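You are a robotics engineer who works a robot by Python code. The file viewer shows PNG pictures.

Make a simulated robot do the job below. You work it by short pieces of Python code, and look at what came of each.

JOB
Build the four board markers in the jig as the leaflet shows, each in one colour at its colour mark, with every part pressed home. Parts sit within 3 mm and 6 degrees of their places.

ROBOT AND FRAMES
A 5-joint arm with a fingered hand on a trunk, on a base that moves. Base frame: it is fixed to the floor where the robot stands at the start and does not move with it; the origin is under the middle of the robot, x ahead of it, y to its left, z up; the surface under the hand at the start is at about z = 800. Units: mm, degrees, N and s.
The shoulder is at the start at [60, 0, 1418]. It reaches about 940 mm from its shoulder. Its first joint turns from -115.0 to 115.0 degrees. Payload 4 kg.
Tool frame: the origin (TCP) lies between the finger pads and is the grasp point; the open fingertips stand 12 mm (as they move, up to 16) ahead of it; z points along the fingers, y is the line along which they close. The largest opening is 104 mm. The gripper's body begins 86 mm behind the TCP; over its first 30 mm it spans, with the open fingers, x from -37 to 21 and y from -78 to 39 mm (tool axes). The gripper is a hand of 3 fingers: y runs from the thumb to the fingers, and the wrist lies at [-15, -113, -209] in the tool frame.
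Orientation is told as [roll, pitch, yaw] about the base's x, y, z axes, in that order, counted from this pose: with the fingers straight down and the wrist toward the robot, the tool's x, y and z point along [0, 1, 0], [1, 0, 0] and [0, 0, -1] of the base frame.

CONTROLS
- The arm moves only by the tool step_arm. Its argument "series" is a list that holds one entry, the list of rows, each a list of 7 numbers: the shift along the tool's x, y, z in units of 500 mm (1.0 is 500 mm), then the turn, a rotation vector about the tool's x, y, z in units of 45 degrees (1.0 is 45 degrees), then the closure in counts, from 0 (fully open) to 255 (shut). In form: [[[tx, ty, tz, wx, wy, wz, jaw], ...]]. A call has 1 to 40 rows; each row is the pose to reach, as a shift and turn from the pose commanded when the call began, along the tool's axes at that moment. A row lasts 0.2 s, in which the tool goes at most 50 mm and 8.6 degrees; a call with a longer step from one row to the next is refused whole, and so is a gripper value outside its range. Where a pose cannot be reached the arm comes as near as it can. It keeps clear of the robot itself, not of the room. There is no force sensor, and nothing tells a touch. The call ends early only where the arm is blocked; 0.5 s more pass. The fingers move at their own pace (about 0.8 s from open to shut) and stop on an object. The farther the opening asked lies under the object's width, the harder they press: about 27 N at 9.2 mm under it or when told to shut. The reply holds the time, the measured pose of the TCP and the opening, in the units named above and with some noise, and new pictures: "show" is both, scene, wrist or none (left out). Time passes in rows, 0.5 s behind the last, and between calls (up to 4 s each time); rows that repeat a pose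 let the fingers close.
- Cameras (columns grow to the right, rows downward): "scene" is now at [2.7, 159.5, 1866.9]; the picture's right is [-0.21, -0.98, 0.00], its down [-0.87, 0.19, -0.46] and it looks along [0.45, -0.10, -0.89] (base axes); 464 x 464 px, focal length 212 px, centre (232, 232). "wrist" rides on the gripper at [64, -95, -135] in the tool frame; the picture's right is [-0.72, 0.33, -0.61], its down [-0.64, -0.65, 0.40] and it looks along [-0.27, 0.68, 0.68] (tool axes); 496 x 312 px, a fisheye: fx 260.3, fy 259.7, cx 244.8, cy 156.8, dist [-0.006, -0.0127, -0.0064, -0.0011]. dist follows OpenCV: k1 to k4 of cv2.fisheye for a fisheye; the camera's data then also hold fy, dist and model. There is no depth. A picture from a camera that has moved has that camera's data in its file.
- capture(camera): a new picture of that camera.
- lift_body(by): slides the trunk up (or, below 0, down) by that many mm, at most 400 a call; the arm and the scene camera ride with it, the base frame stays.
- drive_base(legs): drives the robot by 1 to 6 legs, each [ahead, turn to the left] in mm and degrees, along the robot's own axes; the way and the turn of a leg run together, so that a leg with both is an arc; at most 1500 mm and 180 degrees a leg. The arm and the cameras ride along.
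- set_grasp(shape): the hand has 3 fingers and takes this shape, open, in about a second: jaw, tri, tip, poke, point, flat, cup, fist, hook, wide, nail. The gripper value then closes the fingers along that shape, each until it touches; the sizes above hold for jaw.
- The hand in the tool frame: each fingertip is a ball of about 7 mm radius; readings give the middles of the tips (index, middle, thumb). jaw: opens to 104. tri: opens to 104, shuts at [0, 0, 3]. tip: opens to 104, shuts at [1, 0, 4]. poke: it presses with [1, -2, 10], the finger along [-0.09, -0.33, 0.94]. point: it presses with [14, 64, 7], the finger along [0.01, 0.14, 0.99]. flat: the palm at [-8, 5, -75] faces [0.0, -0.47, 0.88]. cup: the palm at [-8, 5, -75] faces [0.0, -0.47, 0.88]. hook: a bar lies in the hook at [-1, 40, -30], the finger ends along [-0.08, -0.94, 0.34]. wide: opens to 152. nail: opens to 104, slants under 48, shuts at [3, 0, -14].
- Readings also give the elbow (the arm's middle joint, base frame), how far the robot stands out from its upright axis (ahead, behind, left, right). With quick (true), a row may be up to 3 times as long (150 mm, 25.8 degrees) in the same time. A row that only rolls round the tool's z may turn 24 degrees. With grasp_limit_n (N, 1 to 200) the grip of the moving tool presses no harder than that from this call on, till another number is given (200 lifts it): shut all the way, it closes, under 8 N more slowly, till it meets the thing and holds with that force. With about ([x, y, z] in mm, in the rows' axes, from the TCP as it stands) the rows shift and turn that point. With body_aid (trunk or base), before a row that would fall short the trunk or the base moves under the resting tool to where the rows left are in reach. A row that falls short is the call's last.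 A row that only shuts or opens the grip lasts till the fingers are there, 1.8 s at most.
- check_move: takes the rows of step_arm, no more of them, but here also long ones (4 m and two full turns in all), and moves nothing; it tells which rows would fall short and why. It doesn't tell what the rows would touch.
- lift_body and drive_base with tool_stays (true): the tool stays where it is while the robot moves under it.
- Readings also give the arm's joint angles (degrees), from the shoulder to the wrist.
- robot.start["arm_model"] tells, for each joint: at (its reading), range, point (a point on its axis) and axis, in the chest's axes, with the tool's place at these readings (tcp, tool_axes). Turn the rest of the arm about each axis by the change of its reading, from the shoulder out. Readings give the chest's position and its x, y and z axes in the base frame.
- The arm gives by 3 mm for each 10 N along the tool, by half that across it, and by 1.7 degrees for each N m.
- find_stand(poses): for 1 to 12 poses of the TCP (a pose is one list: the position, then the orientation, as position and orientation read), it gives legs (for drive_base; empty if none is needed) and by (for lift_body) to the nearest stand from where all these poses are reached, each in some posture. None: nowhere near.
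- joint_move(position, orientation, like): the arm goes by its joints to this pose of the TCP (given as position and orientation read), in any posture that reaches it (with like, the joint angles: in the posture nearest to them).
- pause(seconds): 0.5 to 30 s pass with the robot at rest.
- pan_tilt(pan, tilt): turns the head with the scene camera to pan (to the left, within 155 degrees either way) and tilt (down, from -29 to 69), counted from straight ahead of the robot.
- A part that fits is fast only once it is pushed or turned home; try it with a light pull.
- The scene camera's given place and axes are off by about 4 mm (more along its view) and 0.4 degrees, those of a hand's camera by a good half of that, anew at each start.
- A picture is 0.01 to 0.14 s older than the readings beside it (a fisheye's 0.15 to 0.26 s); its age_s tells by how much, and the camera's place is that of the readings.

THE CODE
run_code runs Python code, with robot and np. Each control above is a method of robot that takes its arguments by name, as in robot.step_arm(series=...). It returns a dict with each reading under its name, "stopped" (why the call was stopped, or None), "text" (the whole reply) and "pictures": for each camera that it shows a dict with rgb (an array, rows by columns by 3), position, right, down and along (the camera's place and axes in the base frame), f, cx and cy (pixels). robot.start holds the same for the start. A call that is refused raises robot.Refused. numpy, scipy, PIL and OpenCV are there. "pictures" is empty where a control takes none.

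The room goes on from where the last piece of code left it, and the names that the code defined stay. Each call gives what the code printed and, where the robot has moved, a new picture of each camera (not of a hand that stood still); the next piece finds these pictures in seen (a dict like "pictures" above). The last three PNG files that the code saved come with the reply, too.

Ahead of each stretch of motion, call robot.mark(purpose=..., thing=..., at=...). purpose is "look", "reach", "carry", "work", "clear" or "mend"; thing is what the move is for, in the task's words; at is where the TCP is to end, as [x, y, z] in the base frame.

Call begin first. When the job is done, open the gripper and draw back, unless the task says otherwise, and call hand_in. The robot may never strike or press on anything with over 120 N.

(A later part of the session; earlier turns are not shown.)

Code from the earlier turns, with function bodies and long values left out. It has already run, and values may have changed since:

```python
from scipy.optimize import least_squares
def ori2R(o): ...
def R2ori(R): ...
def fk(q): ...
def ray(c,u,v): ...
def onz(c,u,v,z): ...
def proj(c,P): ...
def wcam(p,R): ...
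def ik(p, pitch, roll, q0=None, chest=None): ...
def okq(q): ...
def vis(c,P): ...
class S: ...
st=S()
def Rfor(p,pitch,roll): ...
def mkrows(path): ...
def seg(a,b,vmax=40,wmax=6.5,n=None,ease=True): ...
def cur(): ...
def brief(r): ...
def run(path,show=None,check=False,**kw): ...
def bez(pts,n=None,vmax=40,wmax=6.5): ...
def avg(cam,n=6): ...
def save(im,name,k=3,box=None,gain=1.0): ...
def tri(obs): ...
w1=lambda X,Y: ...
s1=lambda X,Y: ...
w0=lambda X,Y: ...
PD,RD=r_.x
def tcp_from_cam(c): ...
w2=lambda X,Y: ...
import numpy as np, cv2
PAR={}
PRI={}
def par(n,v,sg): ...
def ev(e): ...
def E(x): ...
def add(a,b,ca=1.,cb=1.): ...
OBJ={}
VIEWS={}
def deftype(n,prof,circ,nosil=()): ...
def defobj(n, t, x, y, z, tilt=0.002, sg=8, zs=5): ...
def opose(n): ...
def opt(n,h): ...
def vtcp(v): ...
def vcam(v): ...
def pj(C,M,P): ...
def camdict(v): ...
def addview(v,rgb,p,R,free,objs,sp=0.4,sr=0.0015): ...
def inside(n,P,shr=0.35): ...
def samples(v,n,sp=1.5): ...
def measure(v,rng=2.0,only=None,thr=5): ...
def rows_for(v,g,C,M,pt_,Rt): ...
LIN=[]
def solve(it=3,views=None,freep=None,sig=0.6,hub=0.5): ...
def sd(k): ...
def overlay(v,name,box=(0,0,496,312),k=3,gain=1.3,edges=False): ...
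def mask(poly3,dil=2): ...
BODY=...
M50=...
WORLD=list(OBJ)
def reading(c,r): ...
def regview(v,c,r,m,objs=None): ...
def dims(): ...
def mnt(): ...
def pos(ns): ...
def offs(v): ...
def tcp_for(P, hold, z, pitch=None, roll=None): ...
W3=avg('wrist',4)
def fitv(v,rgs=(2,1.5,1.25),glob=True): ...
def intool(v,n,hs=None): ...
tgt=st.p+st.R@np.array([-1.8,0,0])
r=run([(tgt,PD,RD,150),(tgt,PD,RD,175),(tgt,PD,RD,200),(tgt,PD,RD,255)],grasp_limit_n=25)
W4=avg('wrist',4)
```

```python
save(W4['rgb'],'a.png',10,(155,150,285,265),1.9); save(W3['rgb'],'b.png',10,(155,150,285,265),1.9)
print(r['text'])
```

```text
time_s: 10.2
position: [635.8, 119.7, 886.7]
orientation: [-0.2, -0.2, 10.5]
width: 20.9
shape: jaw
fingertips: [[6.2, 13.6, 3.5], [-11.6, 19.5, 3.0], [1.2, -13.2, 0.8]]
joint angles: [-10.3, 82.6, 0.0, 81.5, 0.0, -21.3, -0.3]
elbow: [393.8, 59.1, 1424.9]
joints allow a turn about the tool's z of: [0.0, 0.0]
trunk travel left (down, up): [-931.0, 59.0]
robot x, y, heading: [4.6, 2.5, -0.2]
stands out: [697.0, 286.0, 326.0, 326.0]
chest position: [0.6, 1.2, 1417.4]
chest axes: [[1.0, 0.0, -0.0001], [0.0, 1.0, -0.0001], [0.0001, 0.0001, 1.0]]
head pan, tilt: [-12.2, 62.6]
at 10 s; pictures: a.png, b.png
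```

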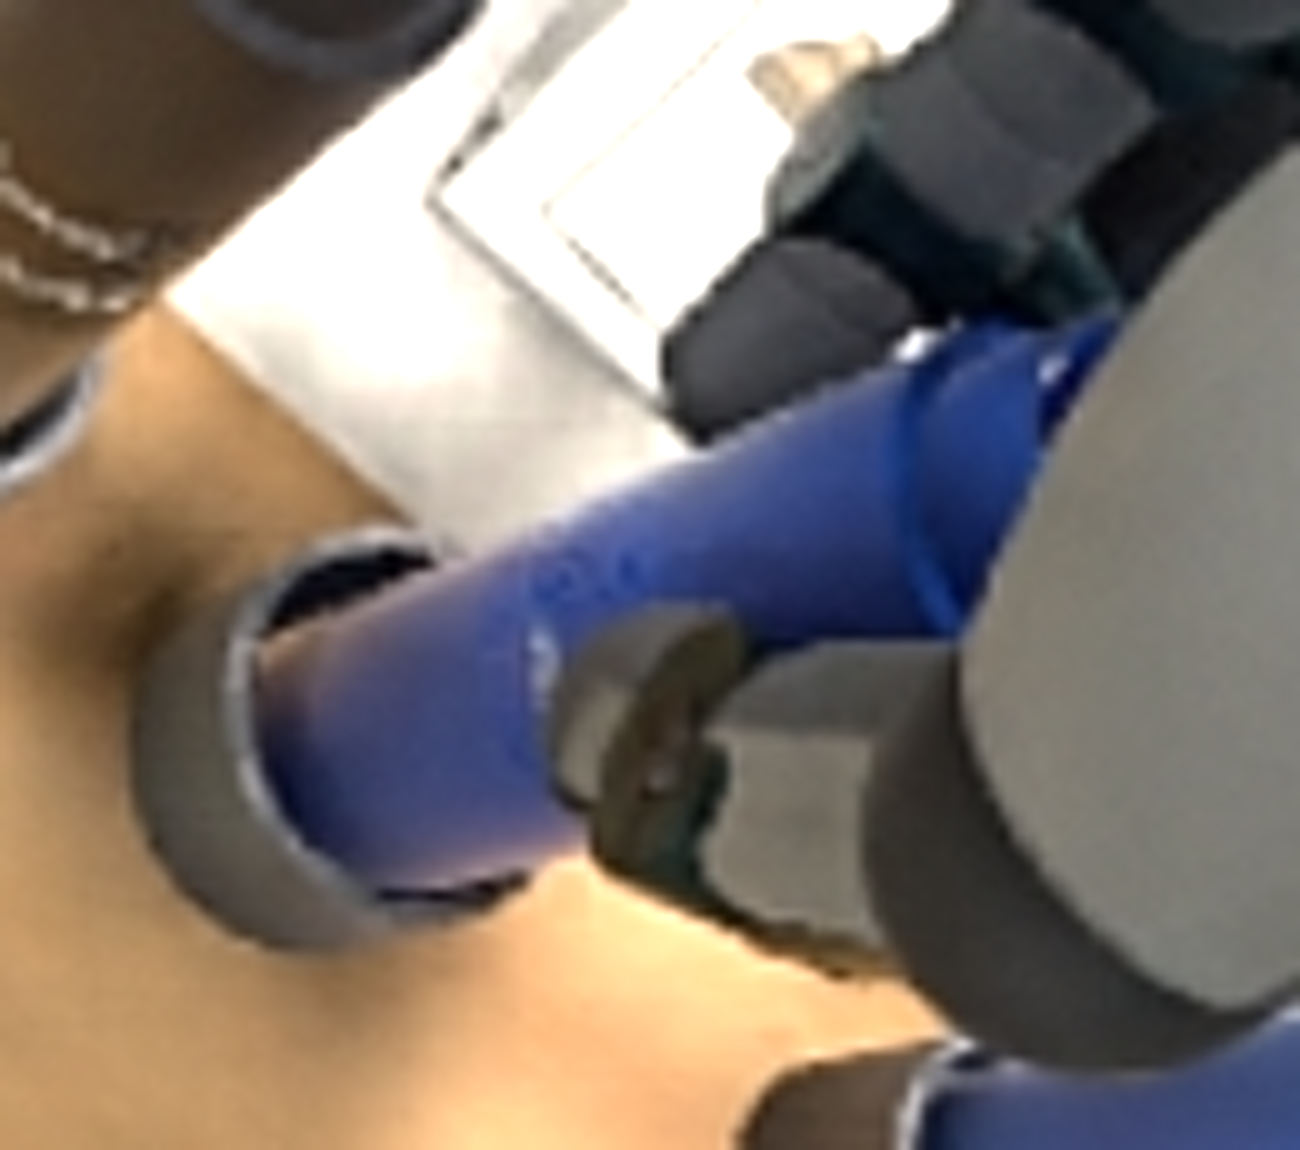

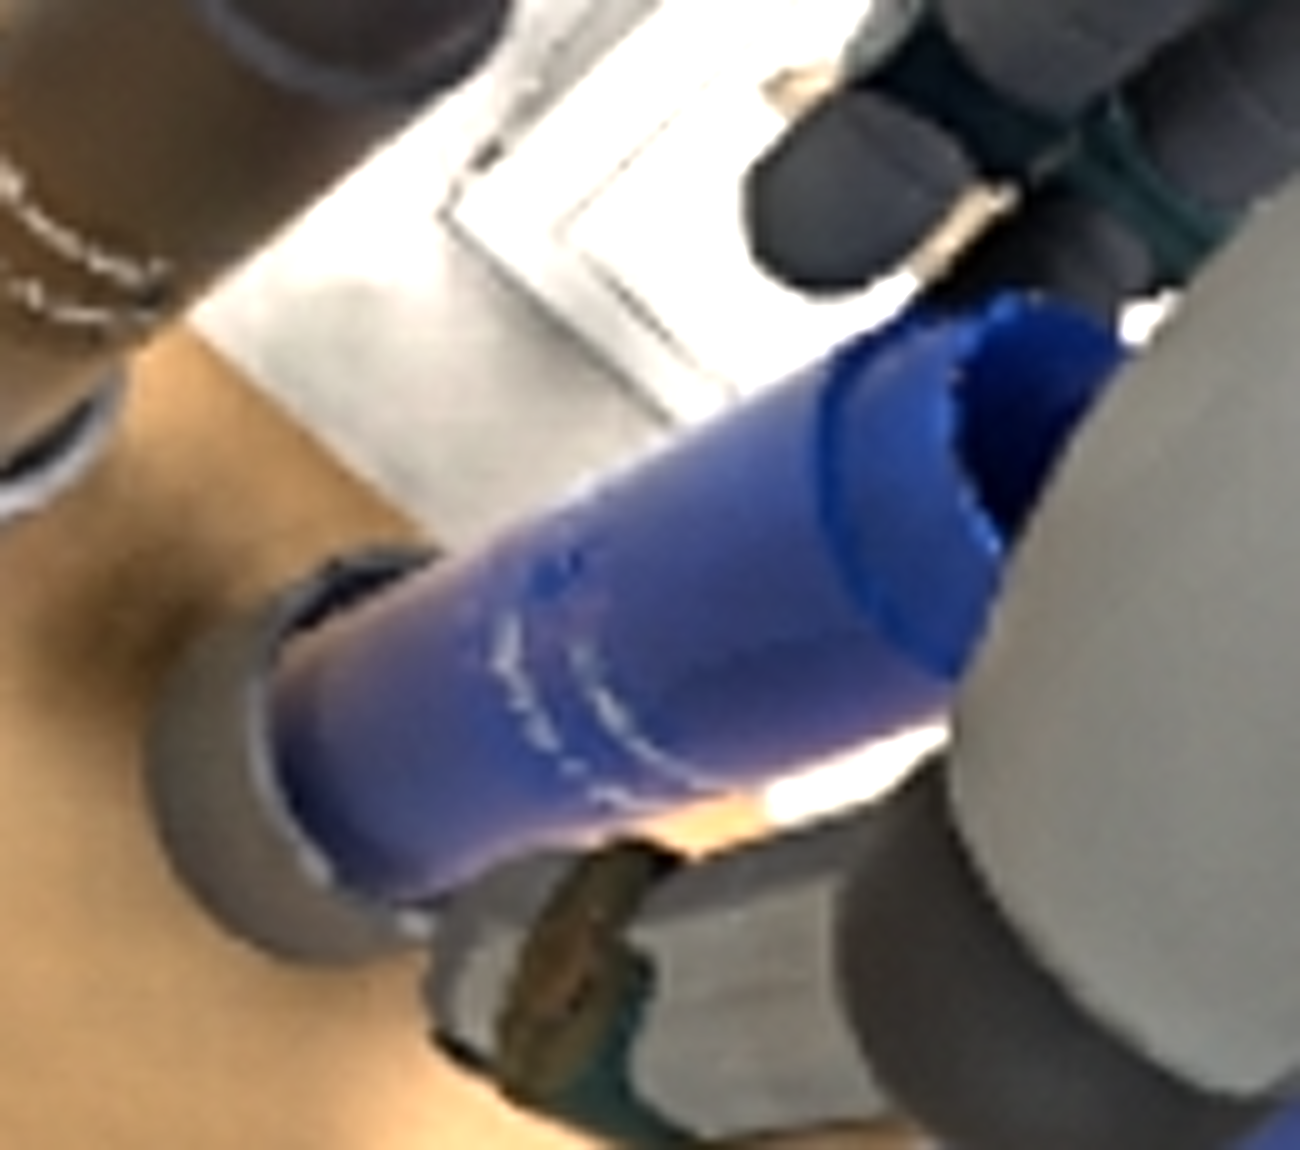

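```python
BODY2=BODY[:-2]
MG=mask(BODY2+[(830,775),(770,770),(730,747),(690,740),(645,714),(630,690),(628,660),(650,633),(680,630),(692,643),(750,640),(755,625),(780,578),(800,548),(740,548),(680,575),(665,575),(663,545),(695,518),(693,495),(720,473),(758,448),(763,423),(800,388)],1)
def newinst(n,like,v,dxy=(0,0),tilt=(0,0),sg=5,zs=1.,ts=0.1):
    b,a,_,_=opose(like); defobj(n,OBJ[like]['t'],b[0]+dxy[0],b[1]+dxy[1],b[2],tilt=ts,sg=sg,zs=zs); PAR[n+'.tx']=tilt[0]; PAR[n+'.ty']=tilt[1]
    V=VIEWS[v]; V['objs']=[x for x in V['objs'] if x!=like]+[n]
VIEWS['v4']['free']=MG
newinst('bB4','bB','v4',tilt=(0.03,-0.06))
VIEWS['v4']['skip'].add(('bB4',None)); fitv('v4'); VIEWS['v4']['skip'].clear()
def fito(v,n,rgs=(4,3,2,1.5,1.25)):
    ns=[n] if isinstance(n,str) else n
    for rg in rgs:
        measure(v,rg,only=ns); solve(2,views=[v],freep=lambda k:any(k.startswith(x+'.') for x in ns))
    pos(ns)
fito('v4','bB4'); intool('v4','bB4'); intool('v4','bB'); overlay('v4','a.png',(155,150,285,265),10,1.9);
```

```text
{'v2': 0.17, 'v3': 0.16, 'v4': 0.16}
v4 dpose [0.79, 0.36, -0.89] [ 0.05 -0.06  0.03] offs [ 1.37 -0.75  0.97]
bB4 [634.7 121.8 806.1] [-0.8 -1.6] 0.45 0.34
bB4 in tool: axis at z=0 [-0.75 -4.12] base [ 1.28 -2.93 78.78] tilt [-1.48 -0.86]
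bB in tool: axis at z=0 [-2.65  0.22] base [-2.31 -0.09 78.13] tilt [-0.25  0.22]
at 10 s; pictures: a.png
```

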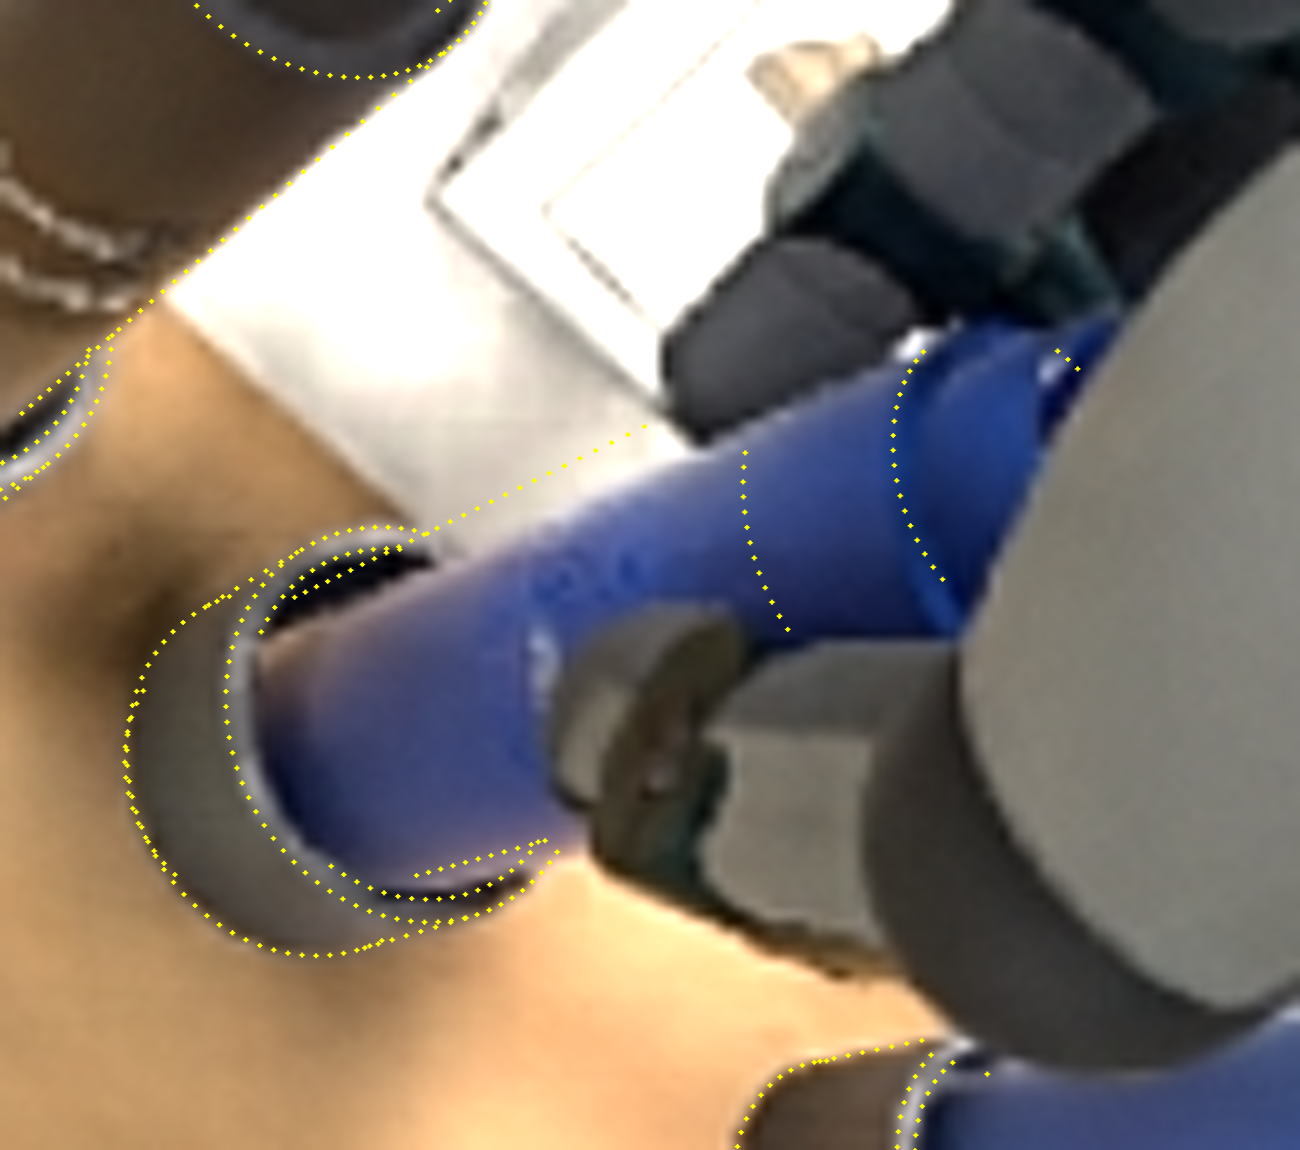

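```python
def pickfit(v,n,picks,box,k,prior=None):
    # picks: list of (kind,r,z,[(X,Y)..]); kind 'c' circle, 's' silhouette of cylinder radius r
    cd=camdict(v); C=cd['position']; ks=[n+'.'+x for x in ('x','y','z','tx','ty')]
    def f(x):
        for kk,xx in zip(ks,x): PAR[kk]=xx
        b,a,e1,e2=opose(n); out=[]
        for kind,r_,z_,pts in picks:
            rr=ev(E(r_))
            for X,Y in pts:
                d=ray(cd,box[0]+X/k,box[1]+Y/k)
                if kind=='s':
                    nn=np.cross(d,a); nn/=np.linalg.norm(nn); out.append(abs((b-C)@nn)-rr)
                else:
                    c0=b+a*ev(E(z_)); P=C+d*((c0-C)@a)/(d@a); out.append((np.linalg.norm(P-c0)-rr)*abs(d@a))
        return np.r_[np.array(out)/.3,[(xx-PRI[kk][0])/PRI[kk][1] for kk,xx in zip(ks,x)]]
    r=least_squares(f,[PAR[kk] for kk in ks],x_scale=[1,1,1,.01,.01]); print('pick res',(f(r.x)[:-5]*.3).round(1)); pos([n])
PAR.update({'bB4.x':638.4,'bB4.y':118.5,'bB4.tx':.04,'bB4.ty':-.06}); PRI['bB4.z']=(806.2,3)
pickfit('v4','bB4',[('s','b_r',0,[(300,625),(440,567),(600,497),(700,455),(850,372),(400,888),(560,852)]),('c','b_r','b_h',[(897,470),(905,560),(935,625),(915,365)]),('c','b_ri','b_H',[(1040,410),(1060,370)])],(155,150),10)
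intool('v4','bB4'); overlay('v4','a.png',(155,150,285,265),10,1.9);
```

```text
pick res [ 0.1 -0.1 -0.2 -0.3  0.6 -0.2  0.1 -0.4  0.   0.2  0.2  0.2 -0.3]
bB4 [640.7 117.  808.9] [-0.4 -2.4] 0.45 0.34
bB4 in tool: axis at z=0 [-7.66  1.27] base [-4.53  2.07 76.07] tilt [-2.35 -0.61]
at 10 s; pictures: a.png
```

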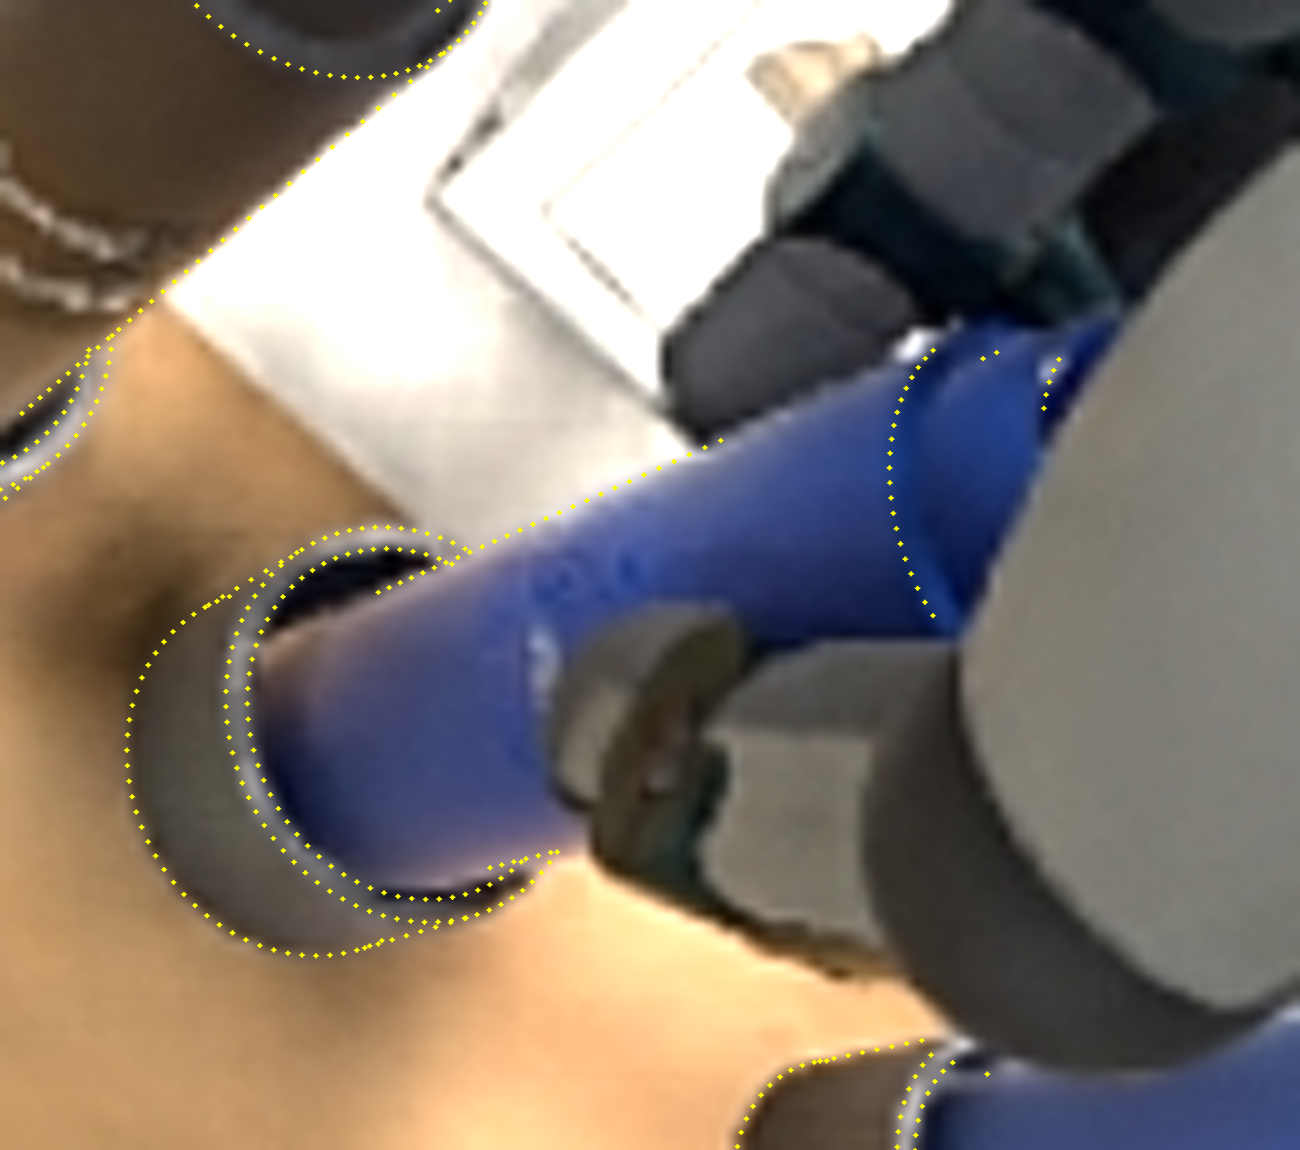

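```python
W5=avg('wrist',4)
save(W5['rgb'],'a.png',10,(155,150,285,265),1.9)
print(W5['position'],W4['position'],np.abs(W5['rgb']-W4['rgb'])[170:250,180:270].mean())
```

```text
[ 531.9  166.5 1021.3] [ 531.9  166.5 1021.3] 2.0008796296296296
at 10 s; pictures: a.png
```

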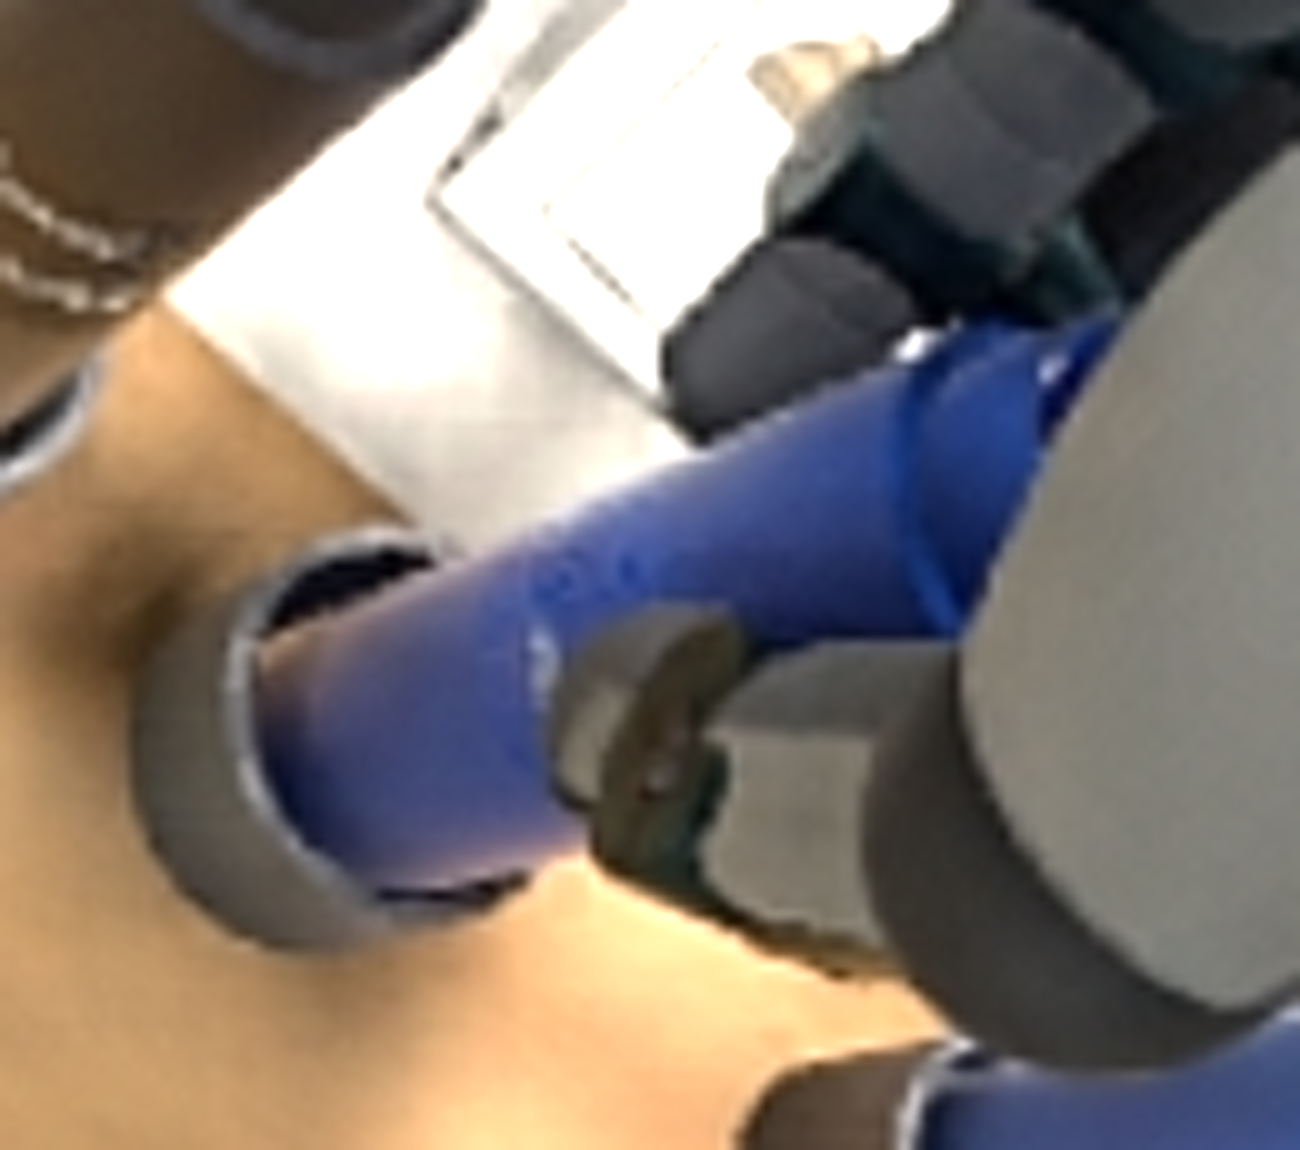

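```python
r=robot.pause(seconds=1.5); brief(r); print(r['fingertips'])
W5=avg('wrist',4)
save(W5['rgb'],'a.png',10,(155,150,285,265),1.9)
print(W5['position'],W4['position'],np.abs(W5['rgb']-W4['rgb'])[170:250,180:270].mean())
```

```text
{'time_s': 11.7, 'position': [635.8, 119.6, 886.7], 'orientation': [-0.2, -0.2, 10.5], 'width': 20.9, 'joint angles': [-10.3, 82.6, 0.0, 81.5, 0.0, -21.3, -0.3], 'chest position': [0.6, 1.2, 1417.4], 'stopped': None}
[[7.8, 14.4, 2.7], [-10.6, 19.4, 2.9], [0.9, -14.0, 2.6]]
[ 531.9  166.5 1021.4] [ 531.9  166.5 1021.3] 3.193449074074074
at 12 s; pictures: scene, wrist, a.png
```

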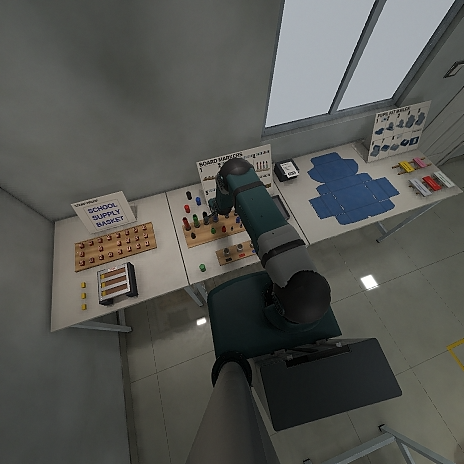

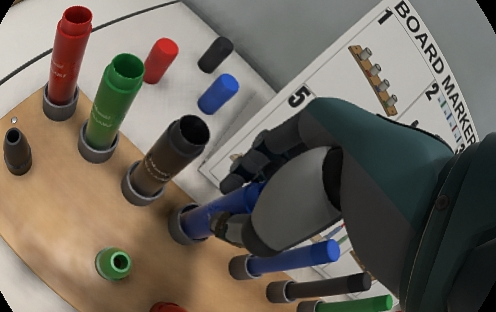

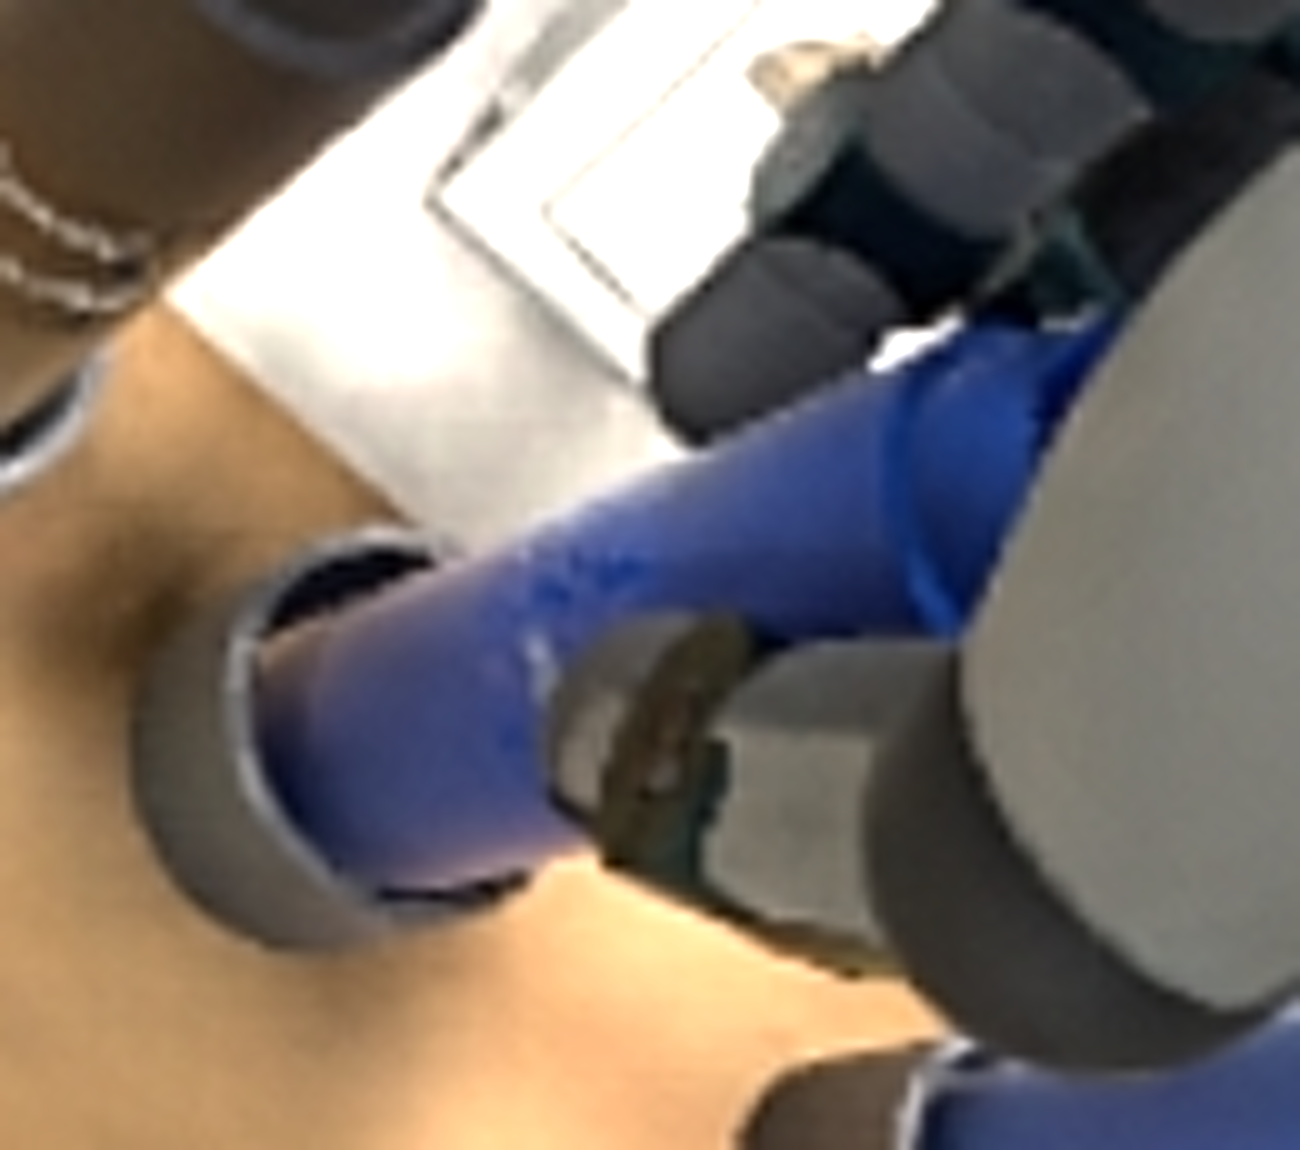

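```python
def poly_path(pts,vmax=35,wmax=6.5,rad=25,v0=None,acc=2.5):
    # polyline with rounded corners, eased
    X=[np.r_[a[0],a[1],a[2],a[3]].astype(float) for a in pts]; C=[X[0]]
    for i in range(1,len(X)-1):
        l0=np.linalg.norm((X[i]-X[i-1])[:3]); l1=np.linalg.norm((X[i+1]-X[i])[:3]); rr=rad[i-1] if hasattr(rad,'__len__') else rad
        A=X[i]+(X[i-1]-X[i])*min(rr/max(l0,1e-6),.5 if i>1 else 1); B=X[i]+(X[i+1]-X[i])*min(rr/max(l1,1e-6),.5 if i<len(X)-2 else 1)
        C+=[C[-1]+(A-C[-1])*t for t in np.linspace(0,1,30)[1:]]
        C+=[A*(1-t)**2+2*t*(1-t)*X[i]+t*t*B for t in np.linspace(0,1,30)[1:]]
    C+=[C[-1]+(X[-1]-C[-1])*t for t in np.linspace(0,1,30)[1:]]
    C=np.array(C); D=np.diff(C,axis=0); az=np.degrees(np.arctan2(C[:,1],C[:,0]-60))
    ds=np.maximum(np.linalg.norm(D[:,:3],axis=1)/vmax,np.hypot(D[:,3],np.abs(D[:,4])+np.abs(np.diff(az)))/wmax)+1e-9
    Sx=np.r_[0,np.cumsum(ds)]; L=Sx[-1]; n=int(np.ceil(L+acc)) if L>acc else int(np.ceil(2*np.sqrt(L*acc)))
    n=max(n,1); tt=np.linspace(0,1,n*20+1); a=min(.5,acc/n); v=np.minimum(1,np.minimum(tt,1-tt)/a); ss=np.r_[0,np.cumsum((v[1:]+v[:-1])/2)]; ss=ss/ss[-1]*L
    out=[]
    for k in range(1,n+1):
        Y=np.array([np.interp(ss[k*20],Sx,C[:,j]) for j in range(6)]); out.append((Y[:3],Y[3],Y[4],Y[5]))
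    return out
def P4(p,jaw,pitch=None,roll=None): return (np.array(p,float),PD if pitch is None else pitch,RD if roll is None else roll,jaw)
p0=st.p.copy(); tgt=tcp_for((434,-51),[-4.5,2,76],943)
path=poly_path([cur(),P4(p0+[0,0,75],255),P4(np.r_[tgt[:2],960],255),P4(tgt,255)],vmax=35,rad=[35,17],acc=4)
print(np.round([p[0] for p in path]))
robot.mark(purpose='carry',thing='blue barrel',at=tgt.tolist())
r=run(path); print(r['fingertips'])
W=avg('wrist',4); WORLD.remove('bB'); regview('v5',W,r,MG); print(offs('v5')); overlay('v5','a.png');
```

```text
[[636. 122. 888.]
 [636. 122. 901.]
 [636. 122. 922.]
 [630. 117. 949.]
 [606.  97. 959.]
 [580.  76. 959.]
 [554.  54. 959.]
 [528.  33. 960.]
 [502.  11. 960.]
 [476. -10. 960.]
 [454. -29. 960.]
 [438. -42. 958.]
 [433. -46. 947.]
 [433. -46. 943.]]
{'time_s': 14.9, 'position': [431.3, -46.6, 944.4], 'orientation': [0.1, -0.1, -9.5], 'width': 19.1, 'joint angles': [9.4, 69.4, 0.0, 128.2, 0.0, -54.9, 0.1], 'chest position': [0.5, 1.0, 1417.4], 'stopped': None}
  err [-1.5 -0.4  1.4] [ 0.1 -0.1  0. ]
[[5.4, 13.1, 3.4], [-10.6, 19.4, 2.9], [-0.7, -13.7, 1.9]]
[-1.05563902  1.11200043  1.32712306]
at 15 s; pictures: scene, wrist, a.png
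```

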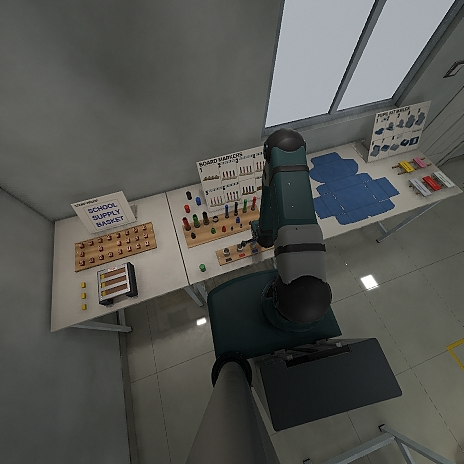

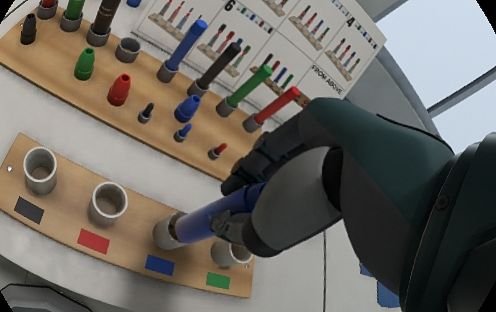

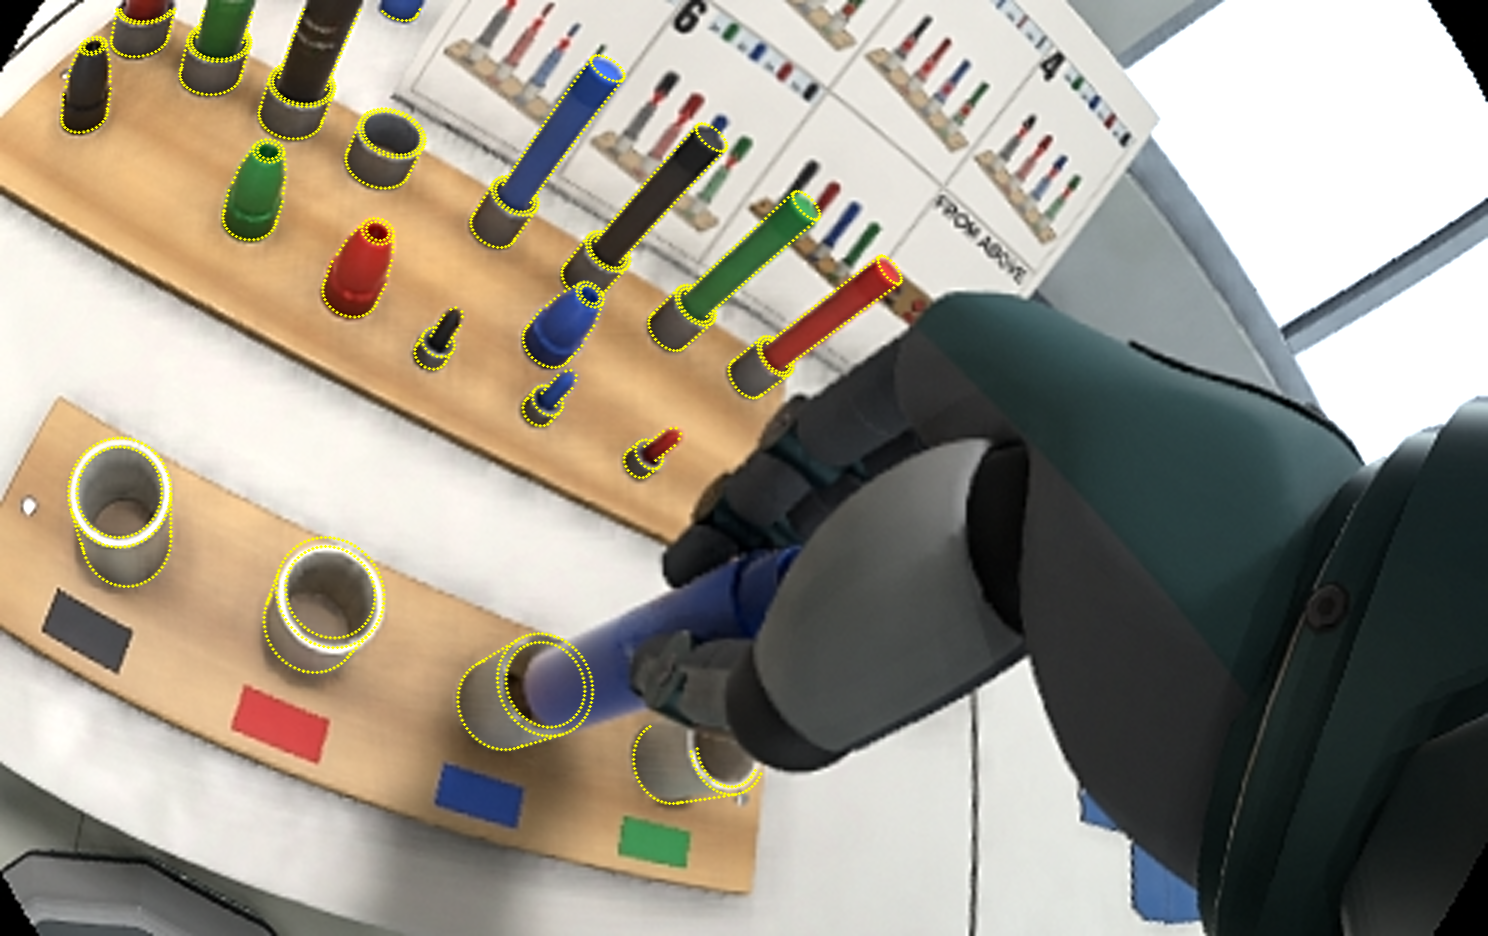

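```python
def held(n,t,v,bt,at,sg=2.,zs=2.,ts=0.04):
    p,R=vtcp(v); b=p+R@np.array(bt,float); a=R@np.array(at,float)
    defobj(n,t,b[0],b[1],b[2],tilt=ts,sg=sg,zs=zs); par(n+'.tx',a[0]/a[2],ts); par(n+'.ty',a[1]/a[2],ts)
    if n not in VIEWS[v]['objs']: VIEWS[v]['objs'].append(n)
bt,at=intool('v4','bB4'); VIEWS['v4']['skip'].add(('bB4',None)); measure('v4',1.25)
held('bB5','barrel','v5',bt,at)
VIEWS['v5']['skip'].add(('bB5',None))
for i,n in enumerate(['sK','sR','sB','sG']):
    PAR[n+'.x']=415.6+9.2*i; PAR[n+'.y']=97.8-74.45*i
for k in 'xy':
    LIN.append(({'sK.'+k:1,'sR.'+k:-2,'sB.'+k:1},0,0.1)); LIN.append(({'sR.'+k:1,'sB.'+k:-2,'sG.'+k:1},0,0.1))
fitv('v5'); VIEWS['v5']['skip'].clear(); mnt(); dims(); pos(['sK','sR','sB','sG'])
overlay('v5','a.png',(140,160,280,280),10,1.7); save(VIEWS['v5']['rgb'],'b.png',10,(140,160,280,280),1.9); overlay('v5','c.png',(0,130,140,240),10,1.3);
```

```text
bB4 in tool: axis at z=0 [-7.66  1.27] base [-4.53  2.07 76.07] tilt [-2.35 -0.61]
{'v3': 0.16, 'v4': 0.16, 'v5': 0.18}
v5 dpose [0.22, -0.16, 0.52] [ 0.03 -0.05  0.03] offs [-0.84  0.95  1.85]
mount [-3.0, -1.56, -1.51] [0.58, 0.58, 0.92] [-0.13  0.27 -0.14] 0.0006
{'zt': 799.0, 'zb': 807.0, 'zj': 811.4, 'b_r': 12.9, 'b_h': 94.6, 'b_rn': 10.7, 'b_H': 105.0, 'b_ri': 9.8, 'hb_r': 17.4, 'hb_ri': 15.5, 'hb_h': 21.8, 'c_r': 8.2, 'c_H': 112.1, 'hc_r': 12.7, 'hc_ri': 10.7, 'hc_h': 25.9, 'k_r': 12.9, 'k_h': 13.8, 'k_r2': 12.6, 'k_rt': 6.8, 'k_H': 41.9, 'k_ri': 4.9, 'k_rm': 10.5, 'k_hm': 29.5, 'n_r': 4.1, 'n_h': 29.0, 'n_H': 35.2, 'hn_r': 7.5, 'hn_ri': 5.0, 'hn_h': 10.4, 'p_r': 13.7, 'p_rt': 13.9, 'p_h': 21.9, 'p_H': 50.2, 's_r': 17.0, 's_ri': 14.7, 's_h': 39.8}
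sK [416.8  97.8 811.4] [-0. -0.] 0.52 0.54
sR [426.2  23.7 811.4] [-0.  0.] 0.5 0.51
sB [435.6 -50.4 811.4] [ 0. -0.] 0.5 0.52
sG [ 445.  -124.5  811.4] [-0.  0.] 0.54 0.57
at 15 s; pictures: a.png, b.png, c.png
```

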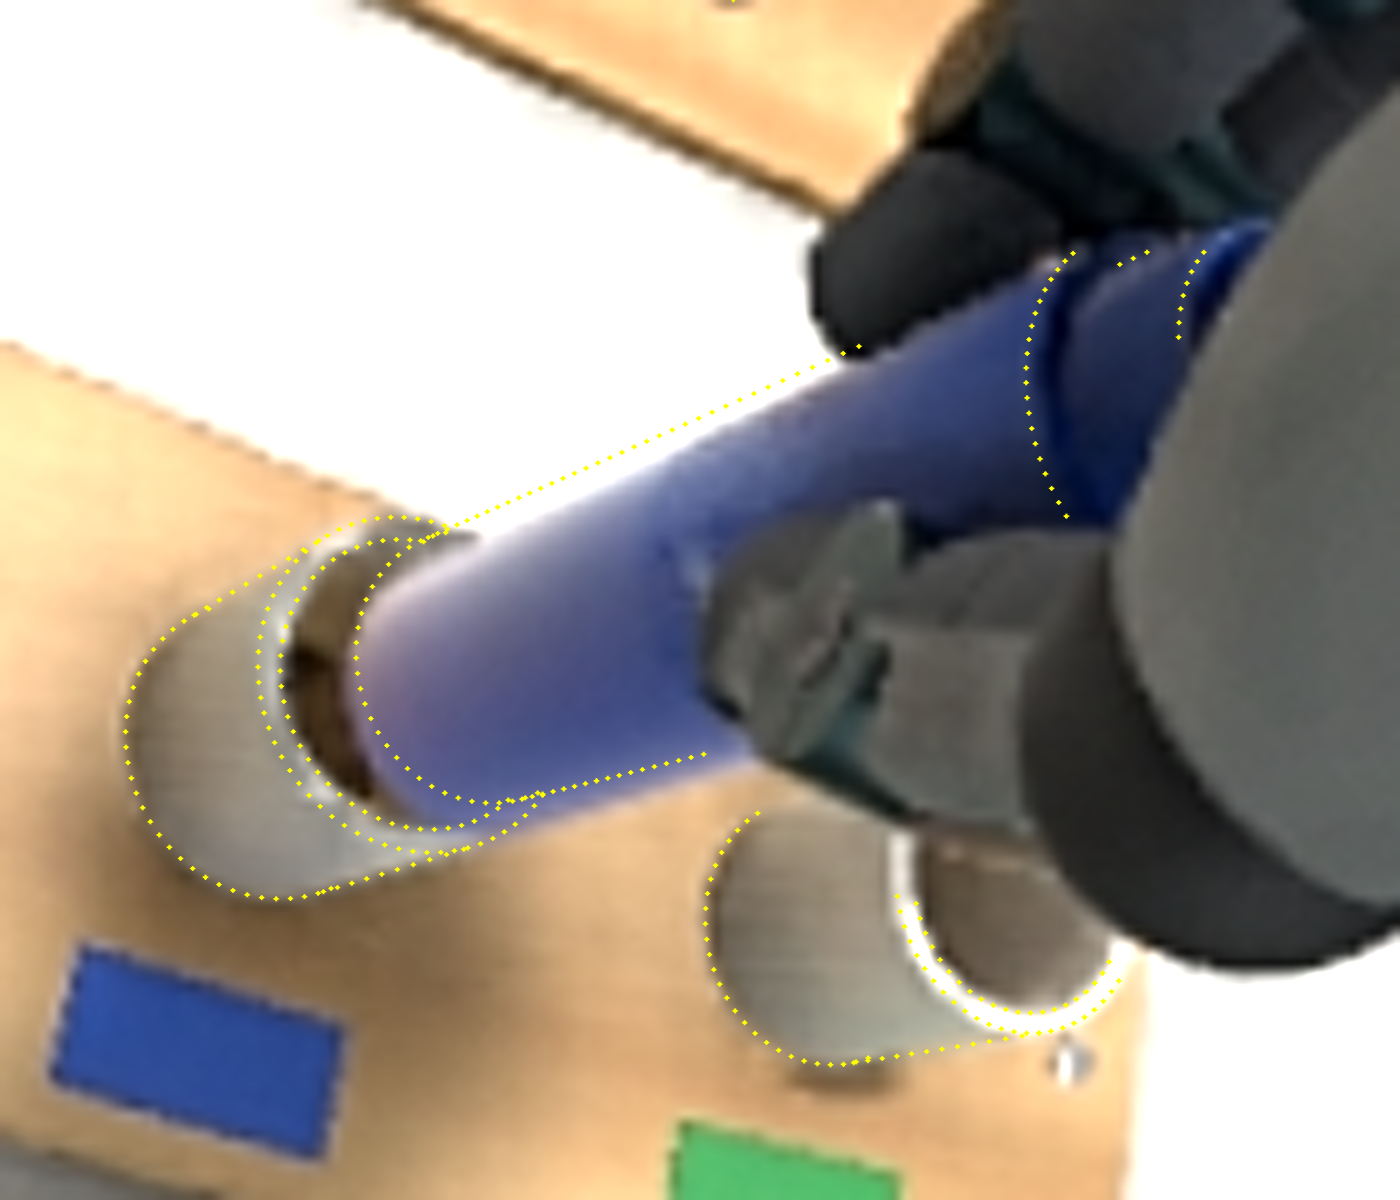

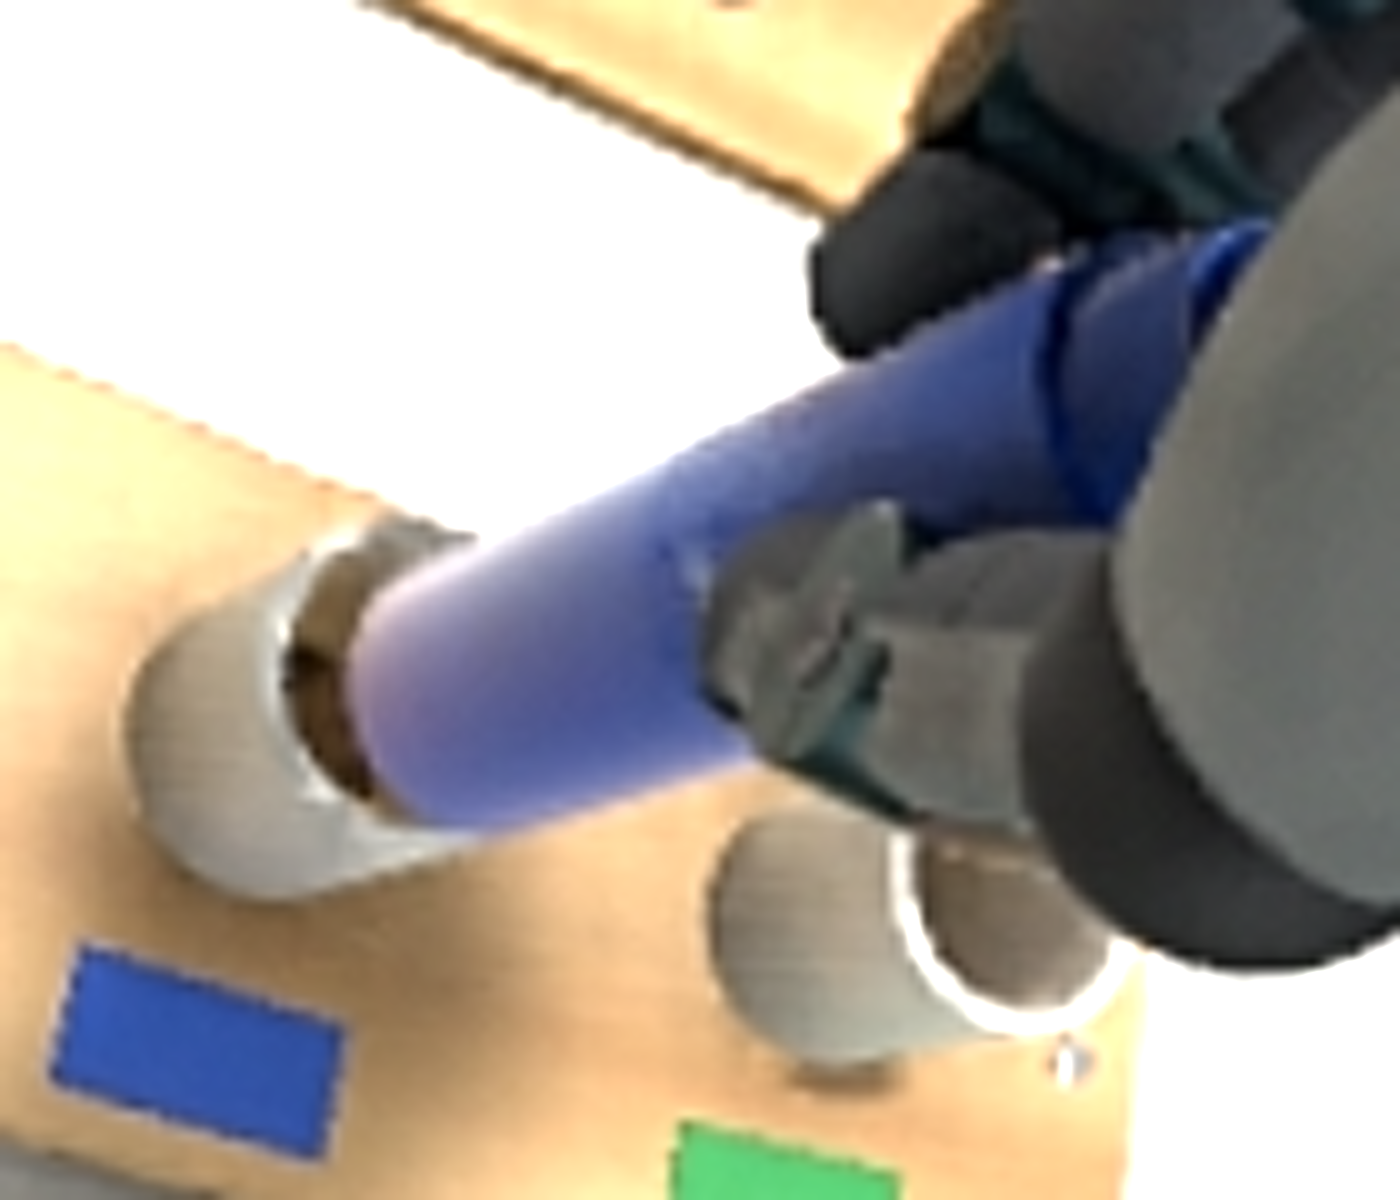

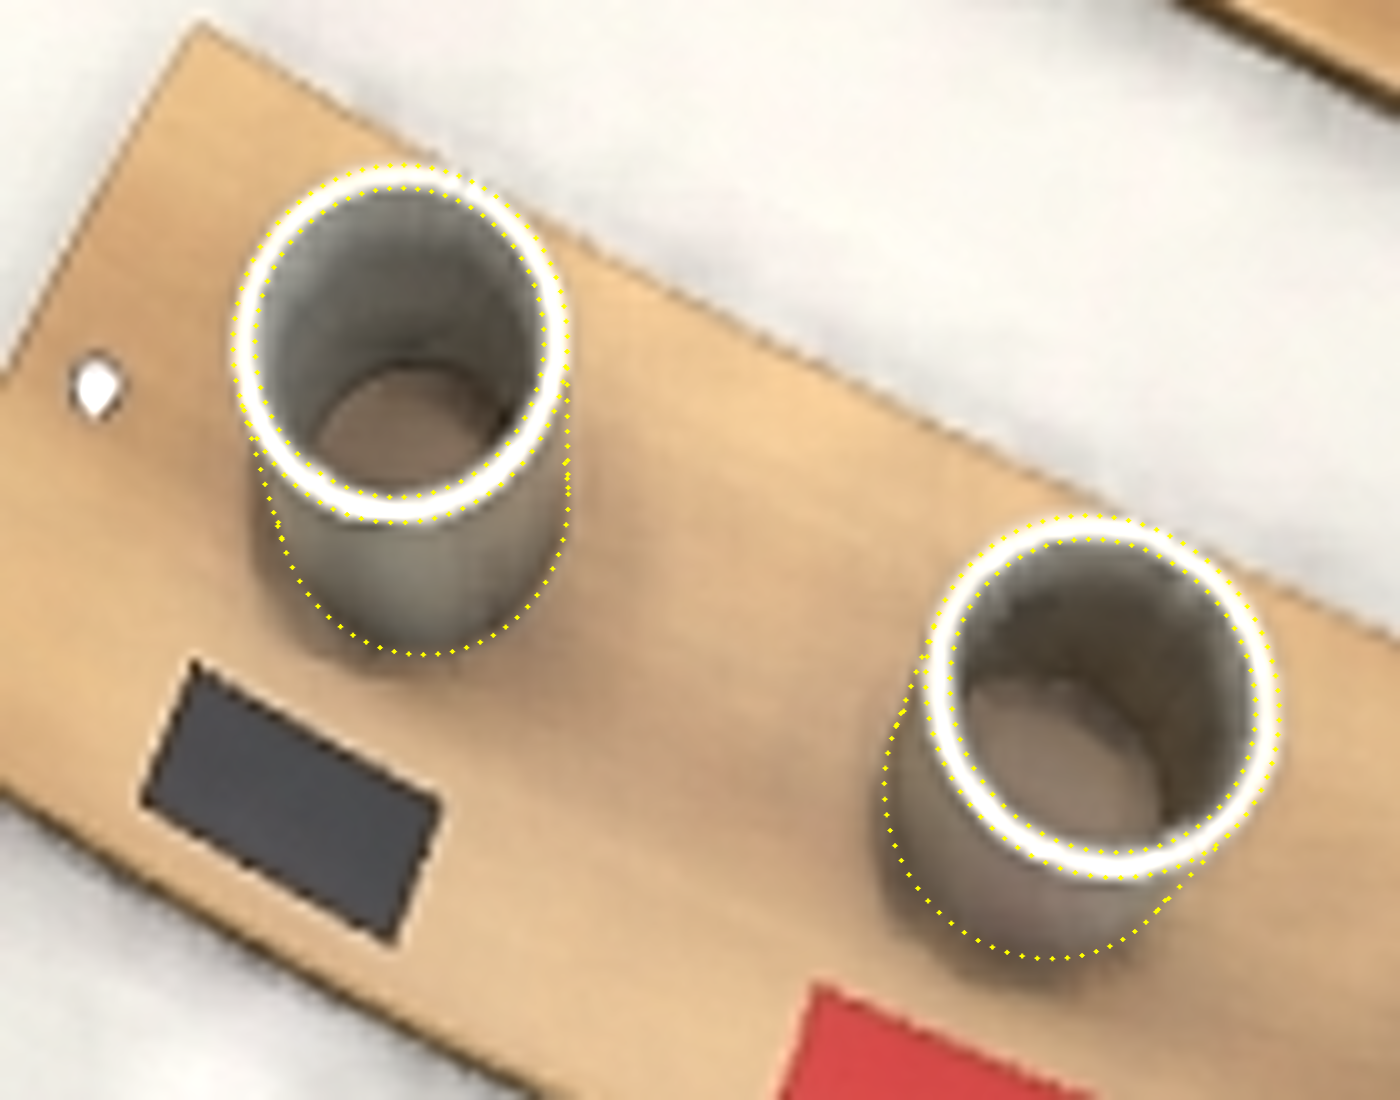

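```python
pickfit('v5','bB5',[('s','b_r',0,[(420,565),(500,532),(700,438),(850,365),(980,298),(520,825),(620,798),(740,763)]),('c','b_r','b_h',[(1035,370),(1050,470),(1075,515),(1055,285)]),('c','b_r',0,[(343,690),(355,630),(372,780),(420,820)]),('c','b_ri','b_H',[(1192,310),(1215,262)])],(140,160),10)
intool('v5','bB5'); fito('v5','bB5',(1.5,1.25,1.25)); bt,at=intool('v5','bB5'); overlay('v5','a.png',(140,160,280,280),10,1.7);
print(np.linalg.norm(opose('sK')[0]-opose('sG')[0])/3)
```

```text
pick res [ 0.  -0.2 -0.1  0.   0.3 -0.2 -0.1 -0.2 -0.   0.2 -0.   0.1 -0.1 -0.2
  0.3  0.1 -0.2 -0.3]
bB5 [430.3 -49.8 867. ] [ 1.  -3.1] 2.0 2.0
bB5 in tool: axis at z=0 [-8.64  1.19] base [-5.01 -1.26 77.79] tilt [-2.67  1.8 ]
bB5 [430.5 -50.2 867.1] [ 1.2 -3. ] 0.36 0.34
bB5 in tool: axis at z=0 [-8.82  1.54] base [-5.41 -1.04 77.68] tilt [-2.51  1.9 ]
74.70374287138772
at 15 s; pictures: a.png
```

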